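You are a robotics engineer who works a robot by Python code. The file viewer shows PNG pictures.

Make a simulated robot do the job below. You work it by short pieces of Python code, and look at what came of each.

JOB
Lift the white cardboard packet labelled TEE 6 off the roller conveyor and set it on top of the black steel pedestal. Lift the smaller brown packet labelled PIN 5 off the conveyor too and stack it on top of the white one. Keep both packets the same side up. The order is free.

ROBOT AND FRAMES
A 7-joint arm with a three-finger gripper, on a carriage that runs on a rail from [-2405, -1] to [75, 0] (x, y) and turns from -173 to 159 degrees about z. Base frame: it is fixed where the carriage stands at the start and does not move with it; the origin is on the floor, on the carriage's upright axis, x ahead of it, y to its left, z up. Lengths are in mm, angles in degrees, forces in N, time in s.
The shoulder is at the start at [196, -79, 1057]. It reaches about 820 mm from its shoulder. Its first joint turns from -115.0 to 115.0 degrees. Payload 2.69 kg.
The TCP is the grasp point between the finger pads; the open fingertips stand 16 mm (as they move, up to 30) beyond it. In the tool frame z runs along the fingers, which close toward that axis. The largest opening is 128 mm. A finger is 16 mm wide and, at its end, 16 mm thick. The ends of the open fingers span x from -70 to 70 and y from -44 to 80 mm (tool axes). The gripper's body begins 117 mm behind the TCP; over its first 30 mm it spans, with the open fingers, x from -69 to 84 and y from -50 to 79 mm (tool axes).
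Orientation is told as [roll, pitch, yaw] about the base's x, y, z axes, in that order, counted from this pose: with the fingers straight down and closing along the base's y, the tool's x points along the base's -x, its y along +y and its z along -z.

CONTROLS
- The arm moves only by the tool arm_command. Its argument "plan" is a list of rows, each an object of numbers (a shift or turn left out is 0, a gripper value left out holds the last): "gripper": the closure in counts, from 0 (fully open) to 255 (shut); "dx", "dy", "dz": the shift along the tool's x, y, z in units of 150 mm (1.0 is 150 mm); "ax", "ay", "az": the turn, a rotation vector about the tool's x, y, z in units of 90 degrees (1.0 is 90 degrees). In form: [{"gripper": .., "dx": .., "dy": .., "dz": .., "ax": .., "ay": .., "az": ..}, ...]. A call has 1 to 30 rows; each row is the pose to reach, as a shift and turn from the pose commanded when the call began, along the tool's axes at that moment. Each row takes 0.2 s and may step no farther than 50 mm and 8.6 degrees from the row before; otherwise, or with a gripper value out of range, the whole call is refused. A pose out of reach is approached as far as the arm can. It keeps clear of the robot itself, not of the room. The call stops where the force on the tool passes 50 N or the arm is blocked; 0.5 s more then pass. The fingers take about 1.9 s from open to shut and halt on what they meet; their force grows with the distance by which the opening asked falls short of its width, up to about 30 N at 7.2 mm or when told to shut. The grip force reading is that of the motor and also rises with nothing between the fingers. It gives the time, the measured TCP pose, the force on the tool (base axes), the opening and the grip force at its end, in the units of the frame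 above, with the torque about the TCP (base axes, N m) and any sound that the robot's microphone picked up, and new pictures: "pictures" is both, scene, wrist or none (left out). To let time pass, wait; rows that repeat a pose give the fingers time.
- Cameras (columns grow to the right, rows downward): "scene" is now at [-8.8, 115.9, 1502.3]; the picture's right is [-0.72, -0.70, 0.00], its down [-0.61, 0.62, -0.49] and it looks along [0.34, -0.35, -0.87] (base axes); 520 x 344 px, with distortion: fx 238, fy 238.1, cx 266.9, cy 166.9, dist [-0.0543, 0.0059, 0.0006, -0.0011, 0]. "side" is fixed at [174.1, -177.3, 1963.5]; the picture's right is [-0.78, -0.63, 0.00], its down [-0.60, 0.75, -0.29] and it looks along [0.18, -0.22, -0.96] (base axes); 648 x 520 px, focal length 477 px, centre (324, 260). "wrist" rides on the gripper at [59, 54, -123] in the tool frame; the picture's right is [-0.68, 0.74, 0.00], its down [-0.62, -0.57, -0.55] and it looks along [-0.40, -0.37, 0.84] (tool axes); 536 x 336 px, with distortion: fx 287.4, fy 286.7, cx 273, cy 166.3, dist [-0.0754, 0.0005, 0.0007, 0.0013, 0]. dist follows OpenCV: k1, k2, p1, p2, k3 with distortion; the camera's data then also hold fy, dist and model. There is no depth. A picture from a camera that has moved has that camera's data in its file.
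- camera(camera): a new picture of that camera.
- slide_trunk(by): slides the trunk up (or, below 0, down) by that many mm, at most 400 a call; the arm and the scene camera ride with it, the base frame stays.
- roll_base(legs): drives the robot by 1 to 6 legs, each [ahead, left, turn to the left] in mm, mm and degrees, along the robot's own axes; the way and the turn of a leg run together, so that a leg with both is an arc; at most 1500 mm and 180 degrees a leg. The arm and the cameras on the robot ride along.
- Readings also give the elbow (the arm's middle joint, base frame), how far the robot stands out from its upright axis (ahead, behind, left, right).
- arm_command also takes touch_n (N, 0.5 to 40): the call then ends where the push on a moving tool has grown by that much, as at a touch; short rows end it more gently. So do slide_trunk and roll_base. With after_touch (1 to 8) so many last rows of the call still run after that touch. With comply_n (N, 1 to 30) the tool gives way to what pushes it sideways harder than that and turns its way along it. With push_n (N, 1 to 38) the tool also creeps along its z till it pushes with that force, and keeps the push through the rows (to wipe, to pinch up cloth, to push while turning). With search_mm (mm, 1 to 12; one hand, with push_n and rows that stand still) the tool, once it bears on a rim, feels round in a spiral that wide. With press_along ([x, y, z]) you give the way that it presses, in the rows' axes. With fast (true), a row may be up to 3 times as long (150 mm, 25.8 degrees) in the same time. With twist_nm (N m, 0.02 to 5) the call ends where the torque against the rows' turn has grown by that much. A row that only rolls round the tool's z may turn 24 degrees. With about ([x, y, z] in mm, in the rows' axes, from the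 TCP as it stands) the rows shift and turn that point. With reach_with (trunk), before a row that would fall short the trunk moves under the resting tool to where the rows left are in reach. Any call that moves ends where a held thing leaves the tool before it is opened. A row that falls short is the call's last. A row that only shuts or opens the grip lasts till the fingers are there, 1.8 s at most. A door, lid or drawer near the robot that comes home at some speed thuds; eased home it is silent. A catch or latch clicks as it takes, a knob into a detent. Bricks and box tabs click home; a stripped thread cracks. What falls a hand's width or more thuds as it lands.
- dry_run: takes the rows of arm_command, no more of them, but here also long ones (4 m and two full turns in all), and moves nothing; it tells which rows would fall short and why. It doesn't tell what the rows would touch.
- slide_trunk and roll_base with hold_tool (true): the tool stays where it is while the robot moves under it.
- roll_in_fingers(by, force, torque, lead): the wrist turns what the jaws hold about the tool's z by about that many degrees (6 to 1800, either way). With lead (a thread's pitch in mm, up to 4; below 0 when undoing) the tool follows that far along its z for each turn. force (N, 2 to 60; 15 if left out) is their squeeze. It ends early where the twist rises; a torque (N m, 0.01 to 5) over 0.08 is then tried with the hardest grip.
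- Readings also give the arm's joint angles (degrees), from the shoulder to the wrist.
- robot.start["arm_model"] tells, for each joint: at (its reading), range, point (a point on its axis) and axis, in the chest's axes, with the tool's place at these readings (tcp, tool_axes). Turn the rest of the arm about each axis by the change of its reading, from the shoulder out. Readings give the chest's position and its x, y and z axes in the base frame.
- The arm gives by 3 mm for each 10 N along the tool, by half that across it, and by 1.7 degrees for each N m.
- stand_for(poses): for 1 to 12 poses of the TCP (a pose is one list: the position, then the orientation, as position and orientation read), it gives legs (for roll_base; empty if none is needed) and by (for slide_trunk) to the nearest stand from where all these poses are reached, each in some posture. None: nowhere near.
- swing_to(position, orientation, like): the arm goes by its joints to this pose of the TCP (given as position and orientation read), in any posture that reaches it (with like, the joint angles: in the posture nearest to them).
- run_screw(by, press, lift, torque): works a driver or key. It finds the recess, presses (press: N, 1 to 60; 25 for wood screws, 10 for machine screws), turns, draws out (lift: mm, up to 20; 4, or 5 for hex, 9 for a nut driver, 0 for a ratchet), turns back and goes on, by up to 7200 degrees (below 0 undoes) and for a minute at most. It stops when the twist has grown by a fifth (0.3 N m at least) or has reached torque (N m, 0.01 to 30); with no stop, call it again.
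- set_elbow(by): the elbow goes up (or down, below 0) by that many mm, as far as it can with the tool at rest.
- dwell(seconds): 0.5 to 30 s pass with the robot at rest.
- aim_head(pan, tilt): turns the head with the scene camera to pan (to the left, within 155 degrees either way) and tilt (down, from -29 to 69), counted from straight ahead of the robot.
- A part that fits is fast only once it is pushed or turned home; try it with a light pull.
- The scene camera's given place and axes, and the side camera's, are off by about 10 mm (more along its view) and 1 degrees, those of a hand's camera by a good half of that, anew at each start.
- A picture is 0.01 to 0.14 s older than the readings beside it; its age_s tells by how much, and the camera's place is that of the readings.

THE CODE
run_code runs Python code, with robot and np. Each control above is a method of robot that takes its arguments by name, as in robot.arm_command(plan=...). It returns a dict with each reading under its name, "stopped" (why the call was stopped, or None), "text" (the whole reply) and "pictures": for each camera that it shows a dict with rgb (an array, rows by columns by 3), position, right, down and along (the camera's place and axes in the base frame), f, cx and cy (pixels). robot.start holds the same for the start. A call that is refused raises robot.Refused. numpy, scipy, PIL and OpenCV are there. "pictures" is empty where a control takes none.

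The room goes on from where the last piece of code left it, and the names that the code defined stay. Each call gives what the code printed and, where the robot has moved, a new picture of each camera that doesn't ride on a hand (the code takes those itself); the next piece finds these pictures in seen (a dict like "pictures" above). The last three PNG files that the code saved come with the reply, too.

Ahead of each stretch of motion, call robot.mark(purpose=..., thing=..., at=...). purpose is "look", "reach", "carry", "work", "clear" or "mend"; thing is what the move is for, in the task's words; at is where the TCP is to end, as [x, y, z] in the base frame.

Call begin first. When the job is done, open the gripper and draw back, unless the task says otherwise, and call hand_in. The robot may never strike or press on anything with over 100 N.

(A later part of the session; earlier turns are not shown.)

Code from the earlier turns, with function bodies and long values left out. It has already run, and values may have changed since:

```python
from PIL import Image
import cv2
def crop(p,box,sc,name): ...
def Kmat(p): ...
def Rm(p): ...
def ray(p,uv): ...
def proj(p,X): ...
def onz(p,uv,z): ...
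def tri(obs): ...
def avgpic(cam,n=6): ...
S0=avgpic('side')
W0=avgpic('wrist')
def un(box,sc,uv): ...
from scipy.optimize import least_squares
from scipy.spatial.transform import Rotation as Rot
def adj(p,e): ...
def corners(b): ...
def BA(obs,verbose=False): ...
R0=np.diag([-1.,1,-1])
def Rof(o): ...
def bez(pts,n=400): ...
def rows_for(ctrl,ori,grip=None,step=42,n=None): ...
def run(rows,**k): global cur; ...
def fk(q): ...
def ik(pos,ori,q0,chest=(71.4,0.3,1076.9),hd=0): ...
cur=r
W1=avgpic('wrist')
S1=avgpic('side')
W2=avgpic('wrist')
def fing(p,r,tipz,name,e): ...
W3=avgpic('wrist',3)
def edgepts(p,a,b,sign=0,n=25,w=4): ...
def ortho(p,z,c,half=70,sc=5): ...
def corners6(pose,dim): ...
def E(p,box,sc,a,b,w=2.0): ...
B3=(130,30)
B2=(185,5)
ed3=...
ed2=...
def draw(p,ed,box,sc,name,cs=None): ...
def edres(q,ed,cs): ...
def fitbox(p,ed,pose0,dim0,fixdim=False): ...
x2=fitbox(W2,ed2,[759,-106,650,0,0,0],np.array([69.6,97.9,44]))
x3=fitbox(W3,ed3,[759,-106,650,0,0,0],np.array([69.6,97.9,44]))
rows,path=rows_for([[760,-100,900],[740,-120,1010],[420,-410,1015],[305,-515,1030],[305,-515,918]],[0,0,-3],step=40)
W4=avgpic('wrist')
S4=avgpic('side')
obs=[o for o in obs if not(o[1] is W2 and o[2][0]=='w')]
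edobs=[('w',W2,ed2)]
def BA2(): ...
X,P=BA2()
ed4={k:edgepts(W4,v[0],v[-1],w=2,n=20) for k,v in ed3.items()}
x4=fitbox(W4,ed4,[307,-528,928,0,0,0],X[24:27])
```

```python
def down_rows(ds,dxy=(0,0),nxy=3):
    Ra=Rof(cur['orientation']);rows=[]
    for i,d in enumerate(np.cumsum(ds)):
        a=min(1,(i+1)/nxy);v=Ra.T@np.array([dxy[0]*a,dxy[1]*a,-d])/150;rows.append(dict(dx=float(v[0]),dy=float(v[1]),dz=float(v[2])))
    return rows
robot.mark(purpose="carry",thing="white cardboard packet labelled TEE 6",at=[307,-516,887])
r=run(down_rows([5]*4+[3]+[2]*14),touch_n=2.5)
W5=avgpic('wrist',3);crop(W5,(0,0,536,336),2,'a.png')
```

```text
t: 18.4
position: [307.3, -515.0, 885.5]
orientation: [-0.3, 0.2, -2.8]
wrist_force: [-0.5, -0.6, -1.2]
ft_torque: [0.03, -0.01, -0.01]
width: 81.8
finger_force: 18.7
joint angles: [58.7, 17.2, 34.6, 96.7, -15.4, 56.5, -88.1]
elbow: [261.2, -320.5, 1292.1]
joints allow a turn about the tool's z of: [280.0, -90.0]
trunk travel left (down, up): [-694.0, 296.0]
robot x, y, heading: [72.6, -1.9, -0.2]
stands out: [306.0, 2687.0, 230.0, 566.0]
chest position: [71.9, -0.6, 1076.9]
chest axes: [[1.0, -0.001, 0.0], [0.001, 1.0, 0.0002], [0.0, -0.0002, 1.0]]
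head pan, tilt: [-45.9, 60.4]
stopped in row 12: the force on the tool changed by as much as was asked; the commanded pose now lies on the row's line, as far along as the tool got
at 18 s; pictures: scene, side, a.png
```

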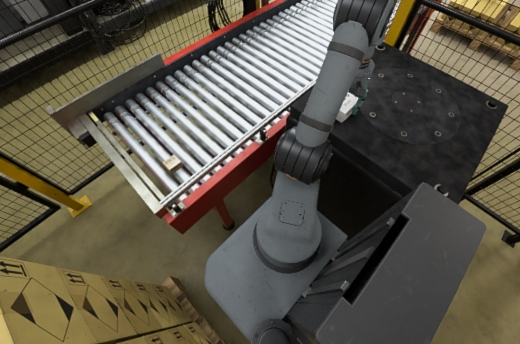

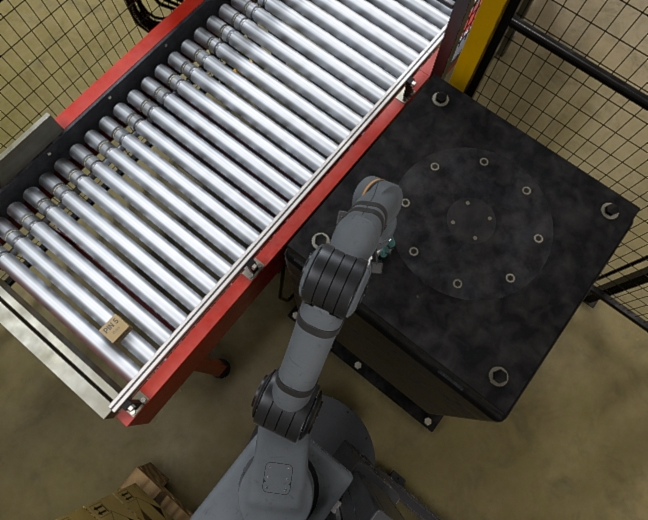

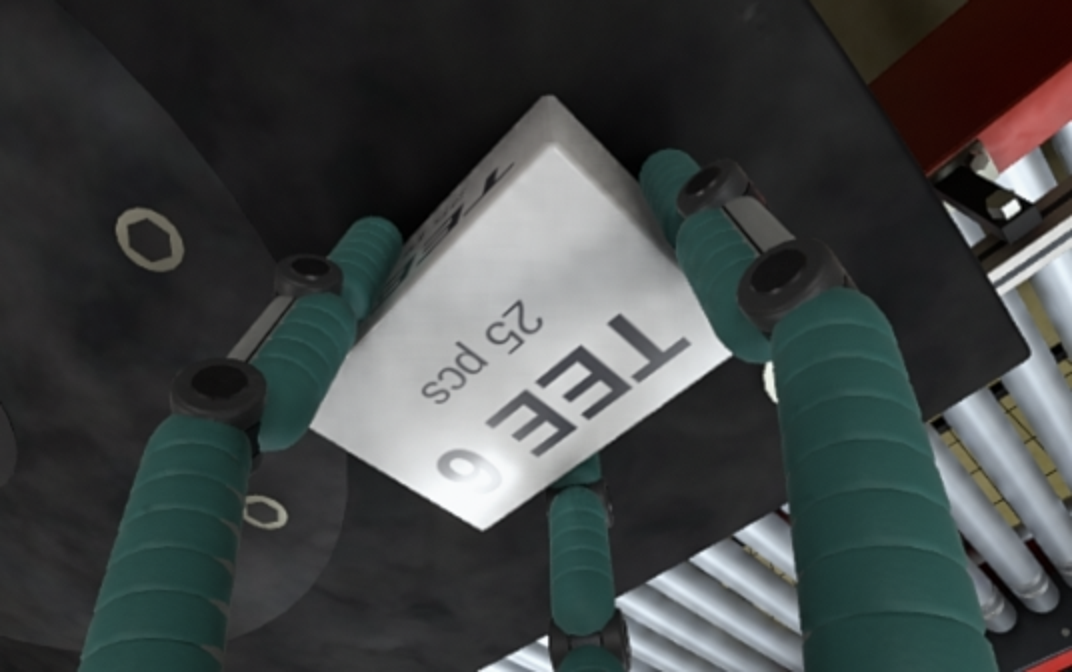

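```python
robot.mark(purpose="clear",thing="white cardboard packet labelled TEE 6",at=[307,-515,950])
r=run([dict(gripper=42)],pictures='wrist');W6=r['pictures']['wrist'];crop(W6,(0,0,536,336),2,'a.png')
p=cur['position']
rows,path=rows_for([[p[0],p[1],990],[p[0],p[1],1030],[560,-330,1020],[729,24,930],[729,24,830],[729,24,715]],[0,0,-0.7],step=44)
print(len(rows));print(path);d=robot.dry_run(plan=rows)['text'];print(d)
if 'every row' in d and cur['width']>100:
    robot.mark(purpose="reach",thing="brown packet labelled PIN 5",at=[729,24,648])
    r=run(rows)
    W7=avgpic('wrist');C7=avgpic('scene');S7=avgpic('side');crop(W7,(0,0,536,336),2,'b.png')
```

```text
t: 19.1
position: [307.3, -515.1, 885.6]
orientation: [-0.4, 0.0, -2.8]
wrist_force: [-0.1, 0.5, -0.5]
mean force: [-0.35, 0.0, -0.24]
ft_torque: [-0.03, 0.0, 0.0]
width: 107.0
finger_force: 0.0
joint angles: [58.7, 17.2, 34.6, 96.6, -15.4, 56.5, -88.1]
elbow: [261.2, -320.5, 1292.1]
joints allow a turn about the tool's z of: [280.0, -90.0]
trunk travel left (down, up): [-694.0, 296.0]
robot x, y, heading: [72.6, -1.9, -0.2]
stands out: [306.0, 2687.0, 231.0, 566.0]
chest position: [71.9, -0.4, 1077.0]
chest axes: [[1.0, -0.001, 0.0], [0.001, 1.0, 0.0], [0.0, 0.0, 1.0]]
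head pan, tilt: [-45.9, 60.4]
23
[[ 307.3 -515.1  895.8]
 [ 308.4 -514.3  920.5]
 [ 319.1 -505.3  956.7]
 [ 345.8 -480.7  980.1]
 [ 376.1 -450.8  989.6]
 [ 406.2 -419.2  992.7]
 [ 435.6 -386.9  992.1]
 [ 464.2 -354.   989. ]
 [ 492.1 -320.7  984. ]
 [ 519.3 -287.1  977.3]
 [ 545.7 -253.3  969. ]
 [ 571.4 -219.3  959.1]
 [ 596.2 -185.2  947.6]
 [ 620.2 -151.2  934.2]
 [ 643.2 -117.4  918.7]
 [ 665.   -84.2  900.5]
 [ 685.2  -52.1  878.8]
 [ 703.2  -22.3  852.4]
 [ 717.6    2.6  819.7]
 [ 726.2   18.6  780.1]
 [ 728.7   23.5  744.1]
 [ 729.    24.   722.3]
 [ 729.    24.   715. ]]
every row is in reach
t: 24.1
position: [729.2, 23.2, 715.3]
orientation: [0.1, 0.0, -0.6]
wrist_force: [-0.3, -1.0, 0.4]
ft_torque: [-0.01, -0.01, -0.03]
width: 107.0
finger_force: 0.0
joint angles: [-2.2, -0.3, 65.4, 78.8, -10.6, 41.5, -7.8]
elbow: [565.3, 19.9, 1164.7]
joints allow a turn about the tool's z of: [190.0, -170.0]
trunk travel left (down, up): [-694.0, 296.0]
robot x, y, heading: [72.5, -1.9, -0.2]
stands out: [728.0, 2687.0, 231.0, 219.0]
chest position: [71.9, -0.5, 1077.0]
chest axes: [[1.0, -0.001, -0.0001], [0.001, 1.0, 0.0], [0.0001, 0.0, 1.0]]
head pan, tilt: [-45.9, 60.4]
at 24 s; pictures: scene, side, a.png, b.png
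```

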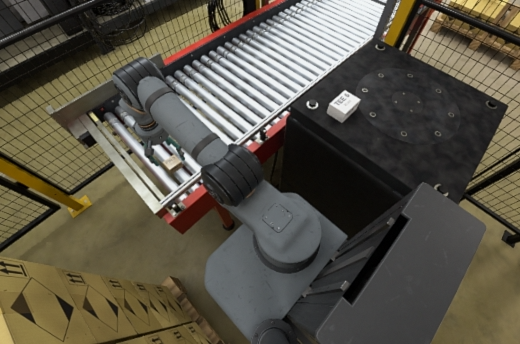

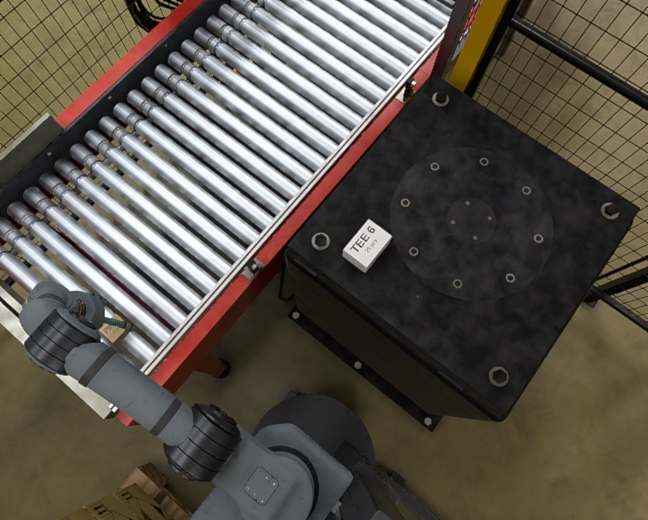

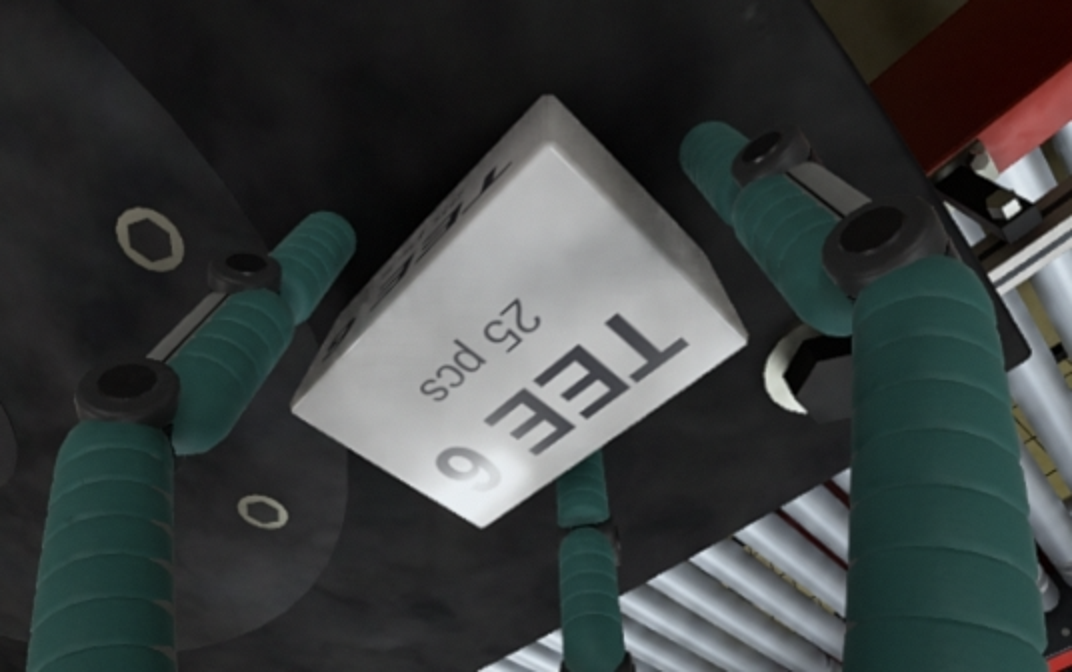

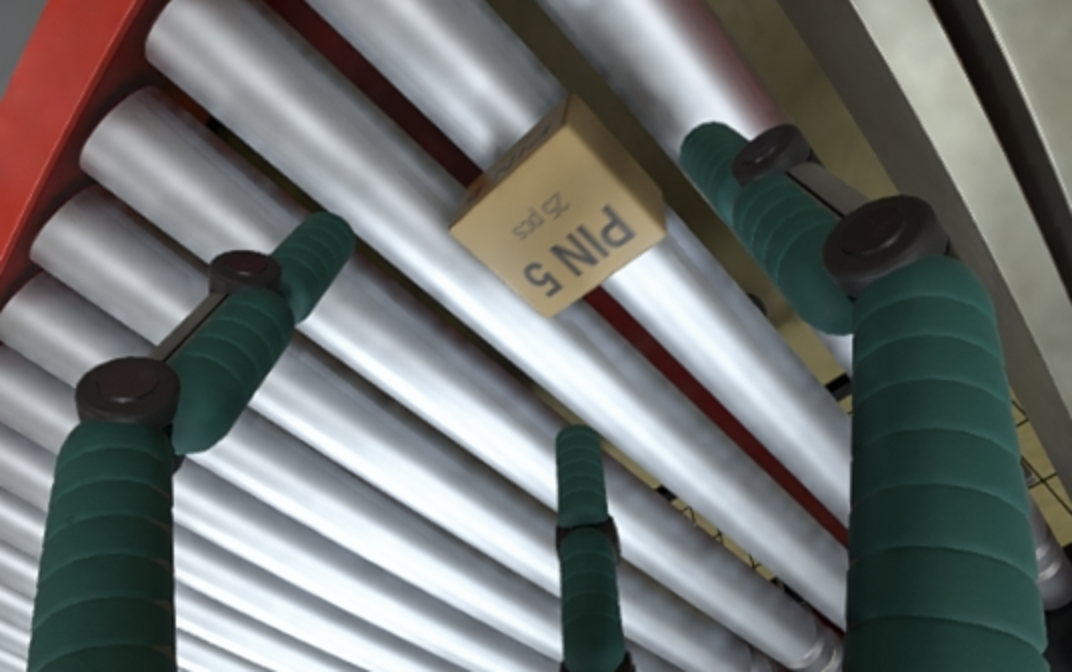

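```python
crop(W7,(215,35,345,170),8,'a.png')
crop(S7,(330,205,410,285),10,'b.png')
ims=[cv2.resize(p['rgb'][305:352,92:140],None,fx=8,fy=8,interpolation=cv2.INTER_CUBIC) for p in (S0,S1,S4)]
Image.fromarray(np.hstack(ims)).save('c.png')
```

```text
at 24 s; pictures: a.png, b.png, c.png
```

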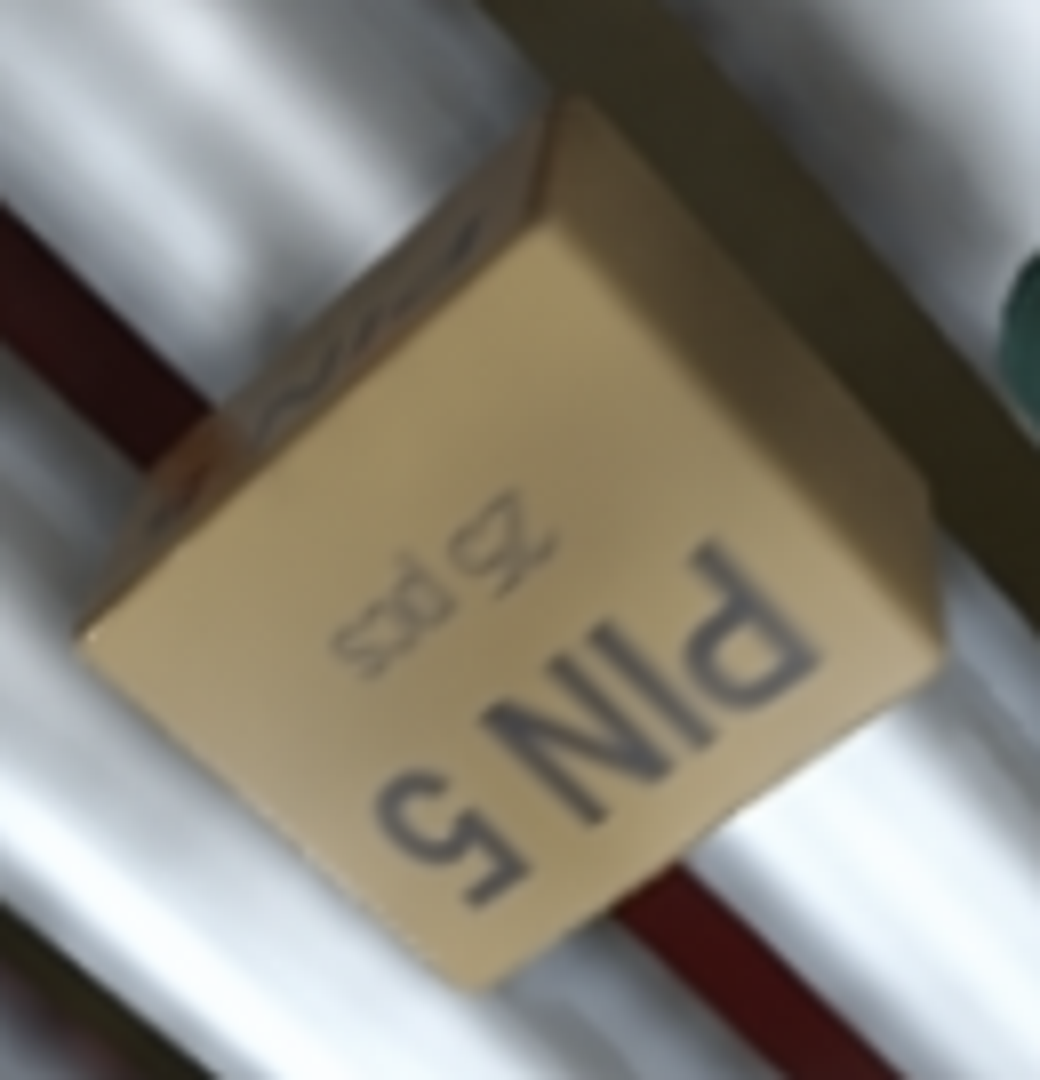

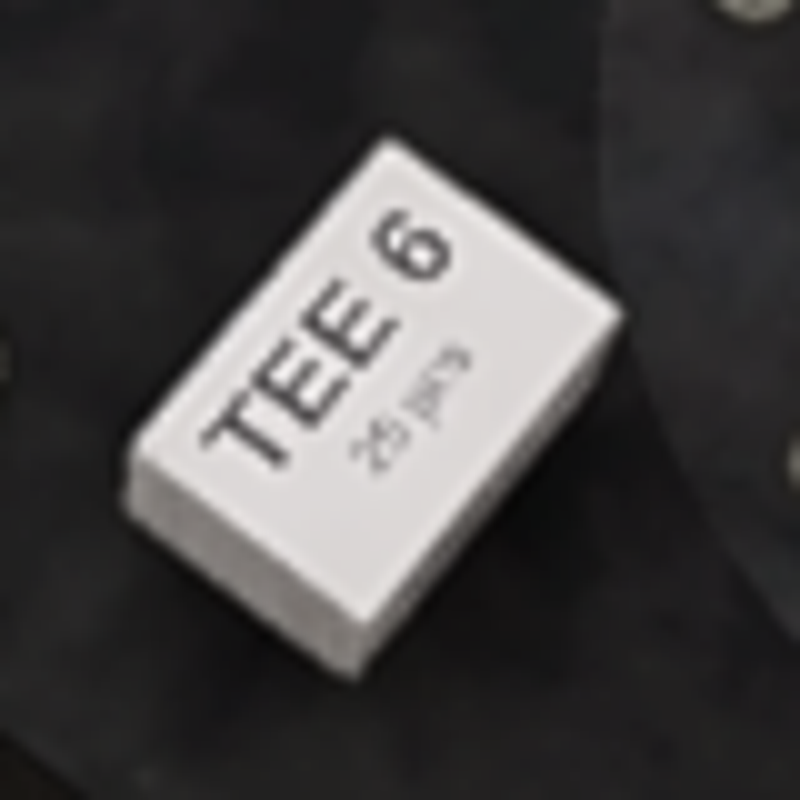

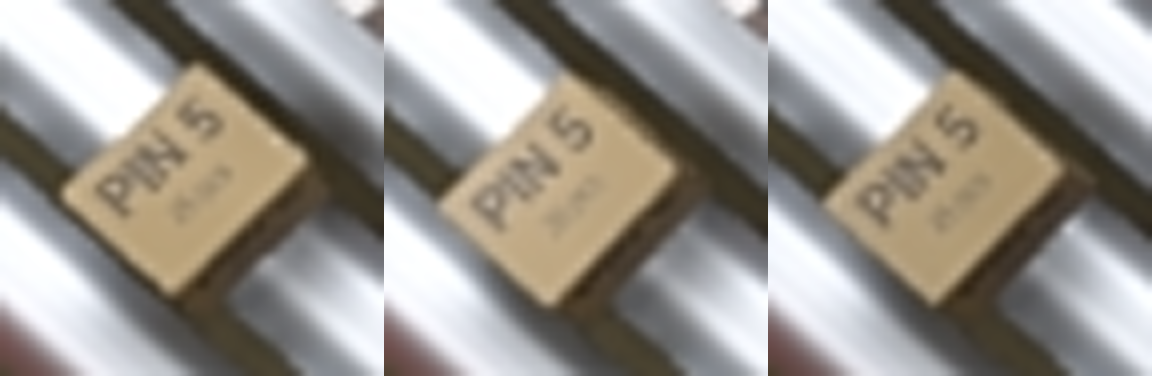

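```python
import time
B7=(215,35)
ed7={(3,0):E(W7,B7,8,(580,250),(920,630)),(0,1):E(W7,B7,8,(920,688),(510,975)),(1,2):E(W7,B7,8,(440,975),(100,670)),(2,3):E(W7,B7,8,(110,612),(520,240)),
     (7,4):E(W7,B7,8,(610,115),(910,465)),(7,6):E(W7,B7,8,(530,115),(170,450))}
x7=fitbox(W7,ed7,[727,24,650,7,0,0],X[33:36]);draw(W7,ed7,(215,35,345,170),8,'a.png',corners6(x7[:6],x7[6:]))
ser=[]
for i in range(12):
    w=robot.camera(camera='wrist');ser.append(w);time.sleep(0.12)
print([w['taken'] for w in ser]);print(ser[-1]['text'])
ims=[cv2.resize(w['pictures']['wrist']['rgb'][20:175,210:360],None,fx=2,fy=2,interpolation=cv2.INTER_CUBIC) for w in ser]
Image.fromarray(np.vstack([np.hstack(ims[i:i+4]) for i in (0,4,8)])).save('b.png')
```

```text
[730.9  26.  646.7   8.7   0.4   0.3  52.9  60.1  37.5] 0.08
['', '', '', '', '', '', '', '', '', '', '', '']
taken
at 24 s; pictures: a.png, b.png
```

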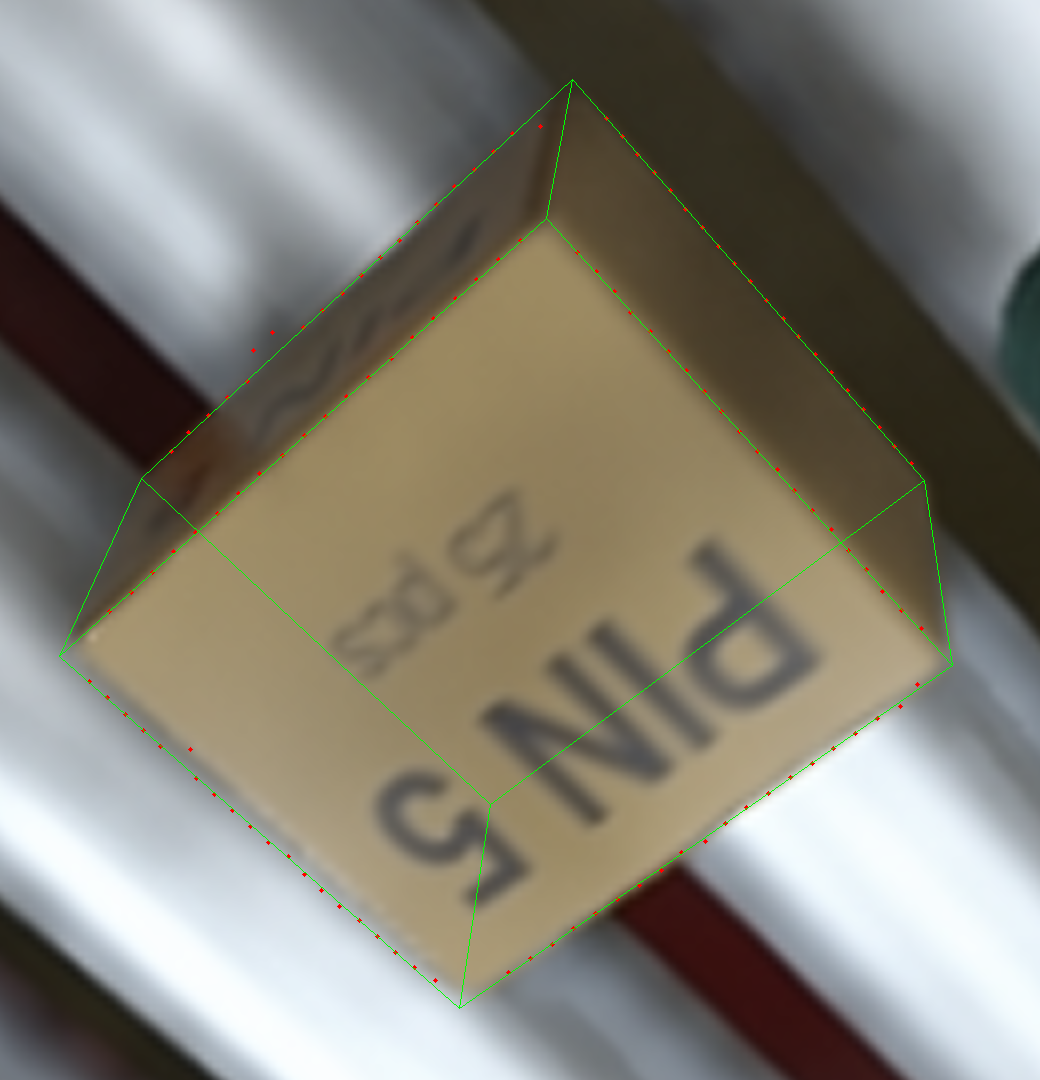

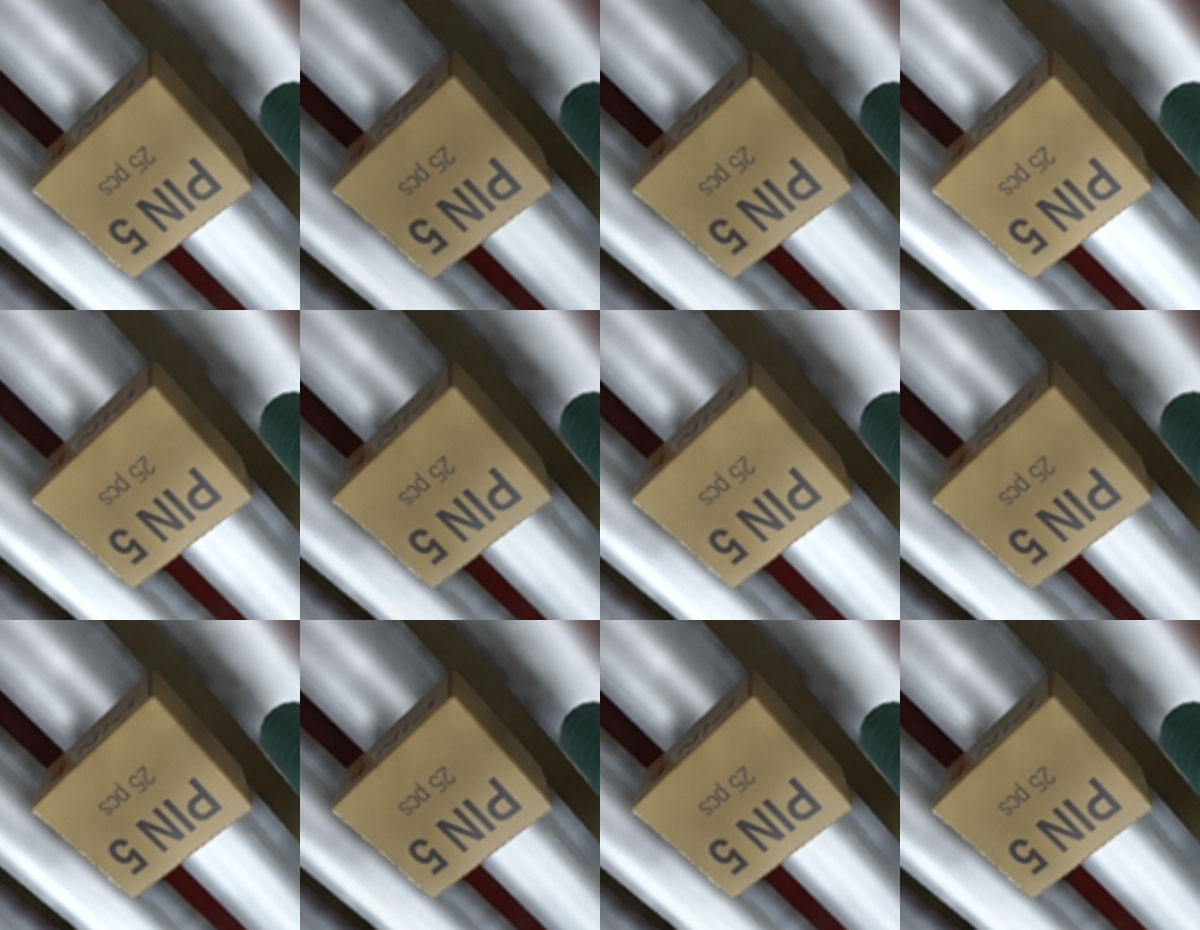

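```python
from scipy.ndimage import map_coordinates,gaussian_filter
def tip_pts(p,c,dirdeg,span=80):
    g=p['rgb'].astype(float);lum=gaussian_filter(g,(0.5,0.5,0));m=gaussian_filter(g[...,1]-g[...,0],0.6);out=[]
    c=np.array(un((0,0),2,c));ss=np.arange(0,26,0.1)
    for a in np.radians(np.linspace(dirdeg-span,dirdeg+span,13)):
        q=c+ss[:,None]*np.array([np.cos(a),np.sin(a)]);v=map_coordinates(m,[q[:,1],q[:,0]],order=1)
        i=np.argmax(v<0.5*np.median(v[:60]))
        L=np.stack([map_coordinates(lum[...,k],[q[:,1],q[:,0]],order=3) for k in range(3)],1);d=np.linalg.norm(np.gradient(L,axis=0),axis=1)
        j0=max(0,i-15);j=j0+np.argmax(d[j0:i+15]);out.append(q[j])
    return np.array(out)
tips=[]
for p,w_,cs in [(W1,127.9,[(755,132),(280,240),(585,482)]),(W2,114.8,[(728,145),(310,238),(581,460)]),(W7,107,[(712,153),(328,240),(579,448)]),(W3,82.4,[(670,180),(376,244),None])]:
    for a,c,dr in zip((90,-30,210),cs,(-130,-50,-92)):
        if c: tips.append((p,w_,a,tip_pts(p,c,dr,70)))
ims=[]
for p,w_,a,v in tips:
    im=cv2.resize(p['rgb'],None,fx=5,fy=5,interpolation=cv2.INTER_CUBIC)
    for q in v: cv2.circle(im,tuple(((q+0.5)*5).astype(int)),2,(255,0,0),-1)
    c=(v.mean(0)*5).astype(int);ims.append(im[c[1]-120:c[1]+120,c[0]-120:c[0]+120])
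ims.append(ims[0]*0);Image.fromarray(np.vstack([np.hstack(ims[i:i+3]) for i in (0,3,6,9)])).save('a.png')
Rt=Rof(cur['orientation']);WT=dict(W7);WT['position']=Rt.T@(W7['position']-cur['position'])
for k in('right','down','along'):WT[k]=Rt.T@W7[k]
print(WT['position'])
ws=[127.9,114.8,107,82.4]
def tipres(e,y):
    q=adj(WT,e);r=[]
    for p,w_,a,v in tips:
        Rr=w_/2+y[0];c=np.array([Rr*np.cos(np.radians(a)),Rr*np.sin(np.radians(a)),y[2+ws.index(w_)]-y[1]])
        x=cv2.undistortPoints(v[:,None,:],Kmat(q),q['dist'])[:,0];d=np.c_[x,np.ones(len(x))]@Rm(q);d/=np.linalg.norm(d,axis=1)[:,None]
        r+=list(np.linalg.norm(np.cross(d,c-q['position']),axis=1)-y[1])
    return np.r_[np.array(r)/0.4,(y[2]-16)/1.0]
so=least_squares(lambda x:np.r_[tipres(x[:6],x[6:]),x[:6]/np.array([3.5,3.5,5,.5,.5,.5])],np.r_[np.zeros(6),7,7,16,20,22,27],loss='soft_l1')
print(so.x,so.cost,np.sqrt(np.diag(np.linalg.inv(so.jac.T@so.jac))));ytip=so.x[6:]
```

```text
[  59.    54.5 -123.9]
[ 3.6  1.9 -4.6 -0.2  0.2 -0.2  7.2  8.1 16.2 20.5 23.1 27.6] 36.04776399531826 [1.4 0.9 1.6 0.2 0.4 0.2 0.5 0.2 1.  1.  1.1 1.1]
at 24 s; pictures: a.png
```

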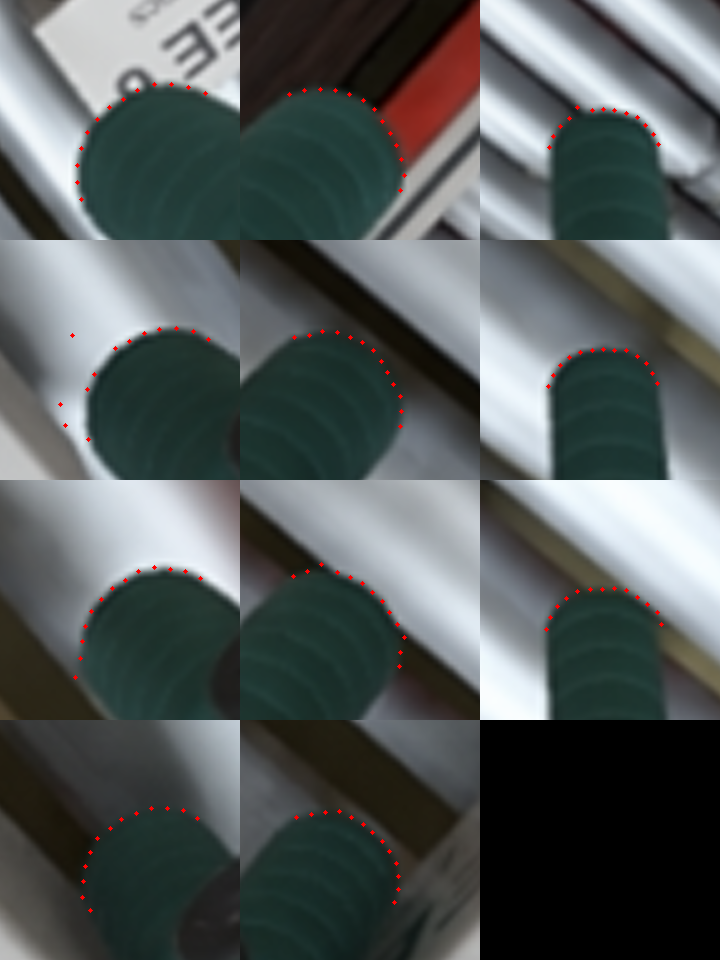

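```python
obs=[o for o in obs if not((o[1] is W2 or o[1] is W3) and o[2][0]=='b')]
for n,q in dict(v0=(127,450),v1=(387,130),v2=(630,312),v3=(363,626),v7=(352,690),v4=(118,510)).items(): obs.append(('side',S7,n,un((330,205),10,q)))
for n,q in dict(p11=(150,239),p4=(263,512),p17=(1032,357),f1=(1008,207)).items(): obs.append(('wrist',W6,n,un((0,0),2,q)))
Z=(0,0)
ed6={(3,0):E(W6,Z,2,(562,150),(735,330)),(0,1):E(W6,Z,2,(735,350),(495,520)),(1,2):E(W6,Z,2,(470,521),(303,418)),(2,3):E(W6,Z,2,(303,397),(540,152)),(7,4):E(W6,Z,2,(560,102),(700,250)),(7,6):E(W6,Z,2,(538,102),(365,288))}
edobs=[('w',W2,ed2),('v',W6,ed6),('c',W7,ed7)]
def BA3():
    names=sorted({o[2] for o in obs if o[2][0] in 'pf'})
    wp=[W0,W1,W2,W4,W6,W7];nb=49+6*len(wp)
    x0=np.r_[X[:37],[306,-523,895,0,0,0],[732,28,648,8,0,0],np.zeros(6*len(wp)),np.ravel([P[n] for n in names])]
    ci={'side':0,'scene':6,'wrist':12}
    def pts(x):
        Q={n:x[nb+3*i:nb+3+3*i] for i,n in enumerate(names)}
        Q['w']=corners6(x[18:24],x[24:27]);Q['b']=corners6(x[27:33],x[33:36]);Q['v']=corners6(x[37:43],x[24:27]);Q['c']=corners6(x[43:49],x[33:36])
        for k in 'wbvc':
            for i,c in enumerate(Q[k]):Q[f'{k}{i}']=c
        return Q
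    def f(x):
        Q=pts(x);r=[];cache={id(p):adj(p,x[12:18]+x[49+6*i:55+6*i]) for i,p in enumerate(wp)}
        for t,p,n,uv in obs:
            if id(p) not in cache: cache[id(p)]=adj(p,x[ci[t]:ci[t]+6])
            r+=list((proj(cache[id(p)],Q[n])[0]-uv)/0.6)
        for k,p,ed in edobs: r+=list(edres(cache[id(p)],ed,Q[k])/1.5)
        r+=list(x[:18]/np.array([6,6,10,.6,.6,.6]*2+[3.5,3.5,5,.4,.4,.4]))
        r+=list(x[49:nb]/np.array([.6,.6,.6,.1,.1,.1]*len(wp)))
        r+=[(Q[n][2]-x[36])/2 for n in names if n[0]=='p']
        r+=[x[22]/0.5,x[31]/0.5,x[40]/.2,x[41]/.2,x[47]/.5,(x[39]-x[26]-x[36])/1.5,(x[43]-x[27])/1,(x[45]-x[29])/1,(x[20]-x[26]-x[29]+x[35])/1.5]
        r+=list(tipres(x[12:18],ytip)[:-1]*0.25)
        return np.array(r)
    so=least_squares(f,x0,loss='soft_l1',f_scale=2,max_nfev=25);x=so.x;sd=np.sqrt(np.diag(np.linalg.inv(so.jac.T@so.jac)))
    print(x[:18].reshape(3,6));print('w',x[18:27],sd[18:27]);print('b',x[27:36],sd[27:36]);print('ped',x[36],sd[36],so.cost);print('v',x[37:43],sd[37:43]);print('c',x[43:49],sd[43:49])
    for o,e in zip(obs,so.fun[:2*len(obs)].reshape(-1,2)*.6):
        if np.linalg.norm(e)>1.2:print(o[0],o[2],e)
    return x,pts(x)
X,P=BA3()
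x4=fitbox(W4,ed4,[307,-528,928,0,0,0],X[24:27]);print(x4[:3]-[307.5,-516.1,919.3])
```

```text
[[  6.    1.4  -4.6   0.2  -0.4  -0.1]
 [ -4.   -5.5 -12.9  -0.5   0.3  -0.1]
 [  1.9   1.1  -4.6   0.1  -0.3  -0.4]]
w [ 755.3 -103.2  661.5    5.4   -0.     0.2   68.3   98.3   51.4] [0.9 0.8 1.6 0.4 0.3 0.3 0.5 0.7 1.1]
b [735.   25.  648.1   8.6  -0.1  -0.2  54.3  61.6  37.6] [1.1 1.2 1.9 1.7 0.5 0.8 0.6 0.7 1.6]
ped 849.7812145482334 1.3771957202699714 48.625213644522034
v [ 306.2 -526.   900.2    0.2    0.2   -0.1] [0.7 0.8 1.1 0.2 0.2 0.2]
c [735.4  25.5 648.6   8.5   0.4   0. ] [1.  1.  1.9 0.8 0.4 0.5]
side v1 [-0.   1.5]
side v2 [-1.4  0.1]
[ 308.  -526.6  933.5   -0.7    0.2   -0.1   67.6   98.3   57.7] 0.06
[  0.5 -10.5  14.2]
at 24 s; pictures: none, as the robot has not moved
```

```python
tgt=[734.8,26.7,646.5]
robot.mark(purpose="reach",thing="brown packet labelled PIN 5",at=tgt)
rows,path=rows_for([[734.8,24,695],[734.8,25,672],tgt],[4,0,0],grip=66,step=18)
rows.append(dict(rows[-1]))
rows.append(dict(rows[-1],gripper=135))
rows.pop(-2)
print(robot.dry_run(plan=rows)['text'])
r=run(rows)
W8=avgpic('wrist',3);crop(W8,(0,0,536,336),2,'a.png');crop(W8,(170,70,380,270),5,'b.png')
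```

```text
every row is in reach
t: 27.5
position: [734.4, 27.7, 647.2]
orientation: [4.1, -0.1, -0.2]
wrist_force: [-0.8, -0.2, 0.1]
ft_torque: [0.01, 0.01, 0.0]
width: 65.9
finger_force: 17.3
joint angles: [-0.2, -0.7, 78.0, 68.8, -2.4, 38.7, -15.1]
elbow: [580.4, 3.8, 1102.7]
joints allow a turn about the tool's z of: [200.0, -160.0]
trunk travel left (down, up): [-694.0, 296.0]
robot x, y, heading: [72.6, -1.9, -0.2]
stands out: [732.0, 2687.0, 231.0, 219.0]
chest position: [71.9, -0.4, 1076.9]
chest axes: [[1.0, -0.001, 0.0], [0.001, 1.0, 0.0], [0.0, 0.0, 1.0]]
head pan, tilt: [-45.9, 60.4]
at 28 s; pictures: scene, side, a.png, b.png
```

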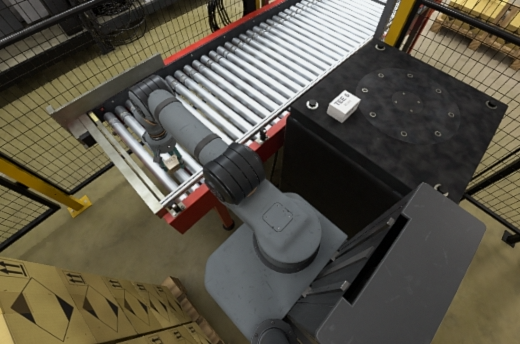

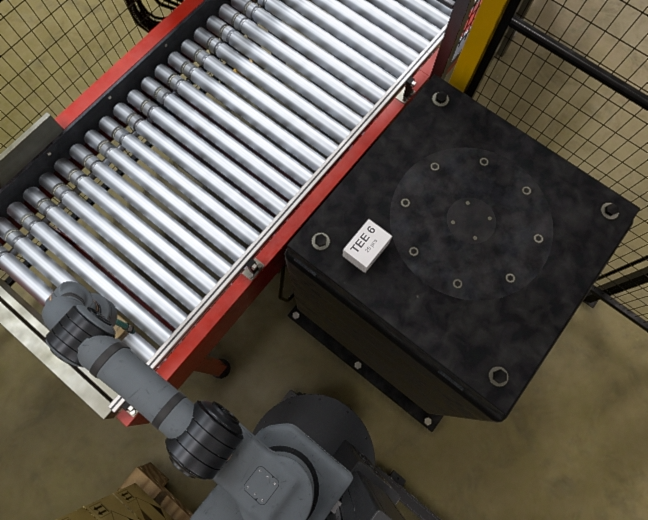

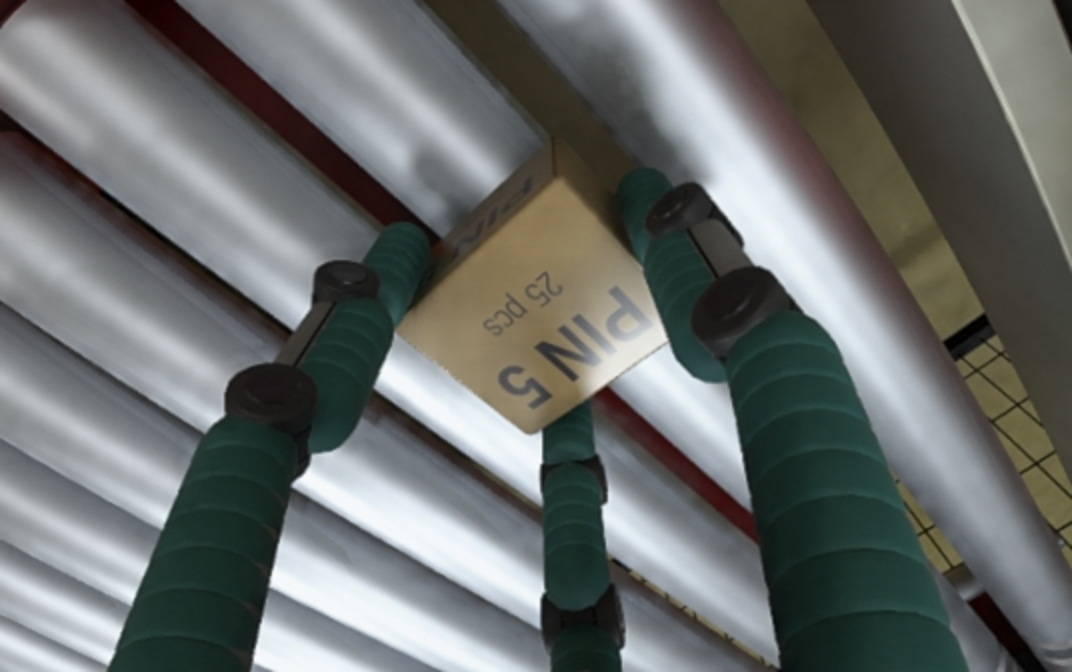

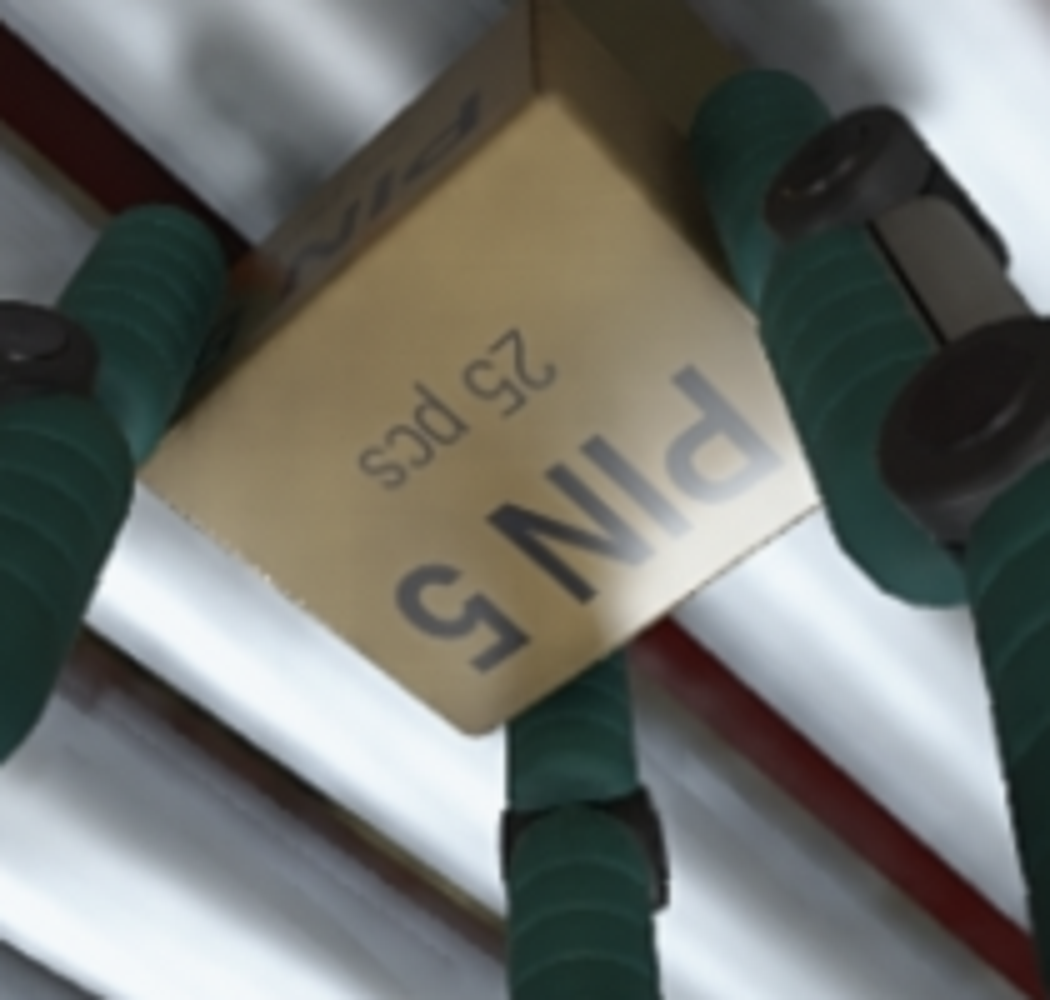

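```python
B8=(170,70)
ed8={(3,0):E(W8,B8,5,(565,105),(745,312)),(0,1):E(W8,B8,5,(680,605),(500,724)),(1,2):E(W8,B8,5,(450,724),(160,497)),(2,3):E(W8,B8,5,(180,430),(525,108)),
     (7,4):E(W8,B8,5,(565,5),(680,125)),(7,6):E(W8,B8,5,(515,8),(260,242))}
x8=fitbox(W8,ed8,[734,28,648,4,0,0],X[33:36]);draw(W8,ed8,(170,60,380,230),5,'a.png',corners6(x8[:6],x8[6:]))
def place_pose(xb,top):
    Rh=Rof(cur['orientation']);Rb=Rot.from_euler('xyz',xb[3:6],degrees=True).as_matrix()
    D=Rot.from_euler('xyz',[-0.3,0.2,-0.1],degrees=True).as_matrix()@Rb.T
    return np.array(top)-D@(xb[:3]-cur['position']),Rot.from_matrix(D@Rh@R0).as_euler('xyz',degrees=True)
x6=fitbox(W6,ed6,[306,-526,900,0,0,0],X[24:27])
pp,po=place_pose(x8,[306.8,-526,900.2+37.6]);print(pp,po)
p=cur['position']
rows,path=rows_for([[p[0],p[1],900],[730,10,1020],[440,-370,1040],[pp[0],pp[1],1060],pp+[0,0,18]],po,step=42)
print(len(rows));print(path);print(robot.dry_run(plan=rows)['text'])
```

```text
[736.6  27.  645.3   4.8  -0.3  -0.1  54.8  61.6  41.3] 0.09
[ 305.9 -526.4  900.3   -0.    -0.2   -0.2   68.3   98.3   57.1] 0.05
[ 304.6 -525.1  939.7] [-1.   0.4 -0.2]
26
[[ 734.4   27.7  656.8]
 [ 734.3   27.5  680.2]
 [ 733.7   26.4  717.3]
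 [ 731.7   23.2  758.4]
 [ 727.2   16.6  798.8]
 [ 719.2    5.1  837.5]
 [ 706.9  -11.9  873. ]
 [ 690.7  -34.1  903.7]
 [ 671.4  -60.1  929.2]
 [ 650.1  -88.5  950.1]
 [ 627.4 -118.4  967.1]
 [ 603.9 -149.3  981.1]
 [ 579.8 -180.7  992.5]
 [ 555.2 -212.5 1002. ]
 [ 530.4 -244.5 1009.7]
 [ 505.2 -276.6 1015.8]
 [ 479.9 -308.8 1020.5]
 [ 454.4 -341.1 1023.8]
 [ 428.8 -373.3 1025.6]
 [ 403.  -405.5 1025.5]
 [ 377.1 -437.6 1023.3]
 [ 351.3 -469.2 1017.5]
 [ 326.3 -499.5 1005.2]
 [ 309.3 -519.6  983.8]
 [ 304.8 -524.8  964.5]
 [ 304.6 -525.1  957.7]]
every row is in reach
at 28 s; pictures: scene, side, a.png
```

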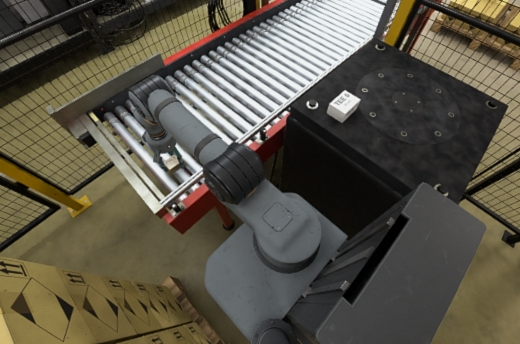

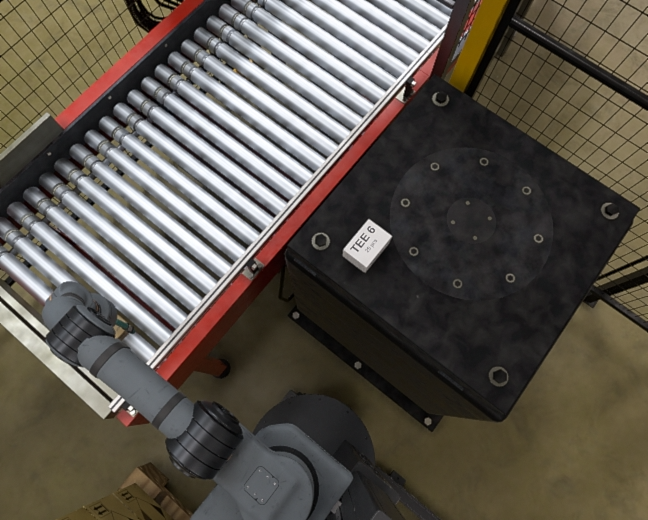

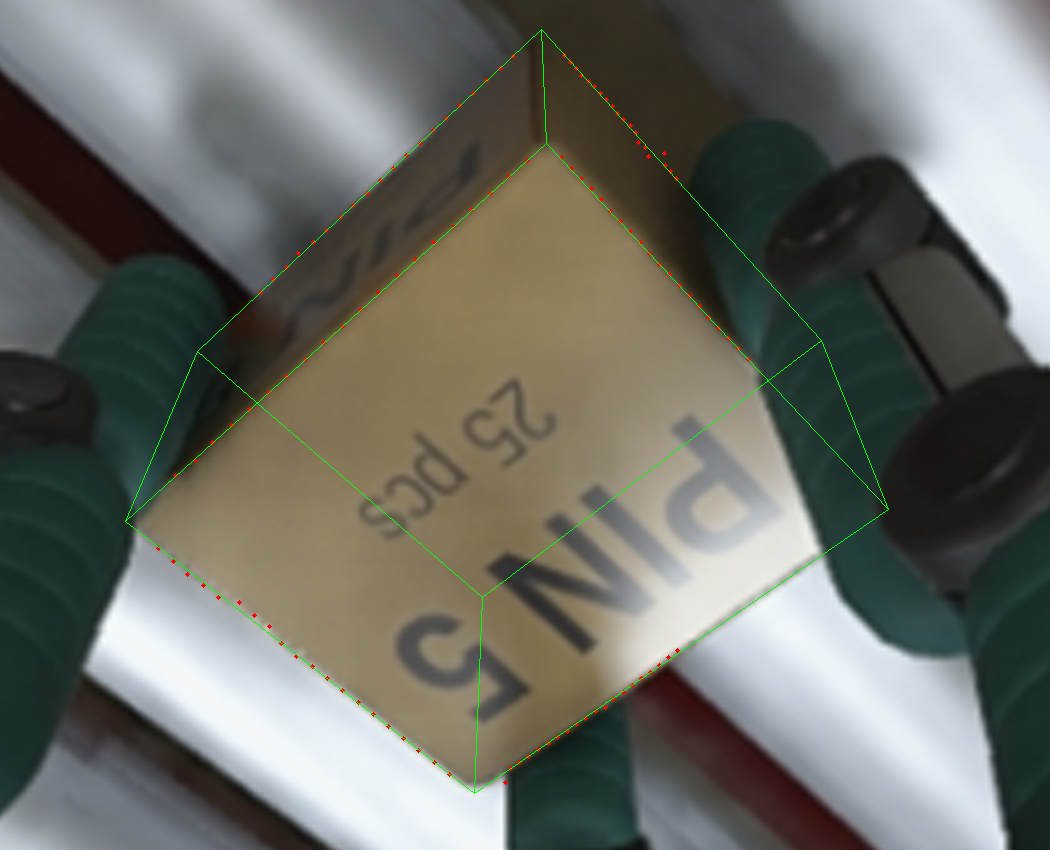

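```python
robot.mark(purpose="carry",thing="brown packet labelled PIN 5",at=[305,-526,938])
rows,path=rows_for([[p[0],p[1],900],[730,10,1020],[440,-370,1040],[304.3,-525,1060],[304.3,-525,956]],[-0.5,0.3,-0.3],step=42)
r=run(rows)
W9=avgpic('wrist',4);crop(W9,(0,0,536,336),2,'a.png')
ed9={k:edgepts(W9,v[0],v[-1],w=2,n=20) for k,v in ed8.items()}
x9=fitbox(W9,ed9,[306,-526,955,0,0,0],X[33:36]);draw(W9,ed9,(150,30,400,260),4,'b.png',corners6(X[37:43],X[24:27]))
```

```text
t: 33.2
position: [305.7, -525.7, 958.2]
orientation: [-0.1, 0.3, 0.0]
wrist_force: [1.0, 1.4, -0.6]
ft_torque: [0.03, -0.03, -0.01]
width: 65.3
finger_force: 16.9
joint angles: [62.0, 13.1, 29.9, 86.0, -21.6, 75.5, -96.1]
elbow: [250.9, -306.8, 1307.7]
joints allow a turn about the tool's z of: [290.0, -80.0]
trunk travel left (down, up): [-694.0, 296.0]
robot x, y, heading: [72.6, -1.9, -0.2]
stands out: [305.0, 2687.0, 231.0, 574.0]
chest position: [71.9, -0.5, 1077.0]
chest axes: [[1.0, -0.001, 0.0], [0.001, 1.0, 0.0], [0.0, 0.0, 1.0]]
head pan, tilt: [-45.9, 60.4]
[ 307.2 -526.8  955.4    1.1    0.1   -0.1   54.5   61.6   37.9] 0.08
at 33 s; pictures: scene, side, a.png, b.png
```

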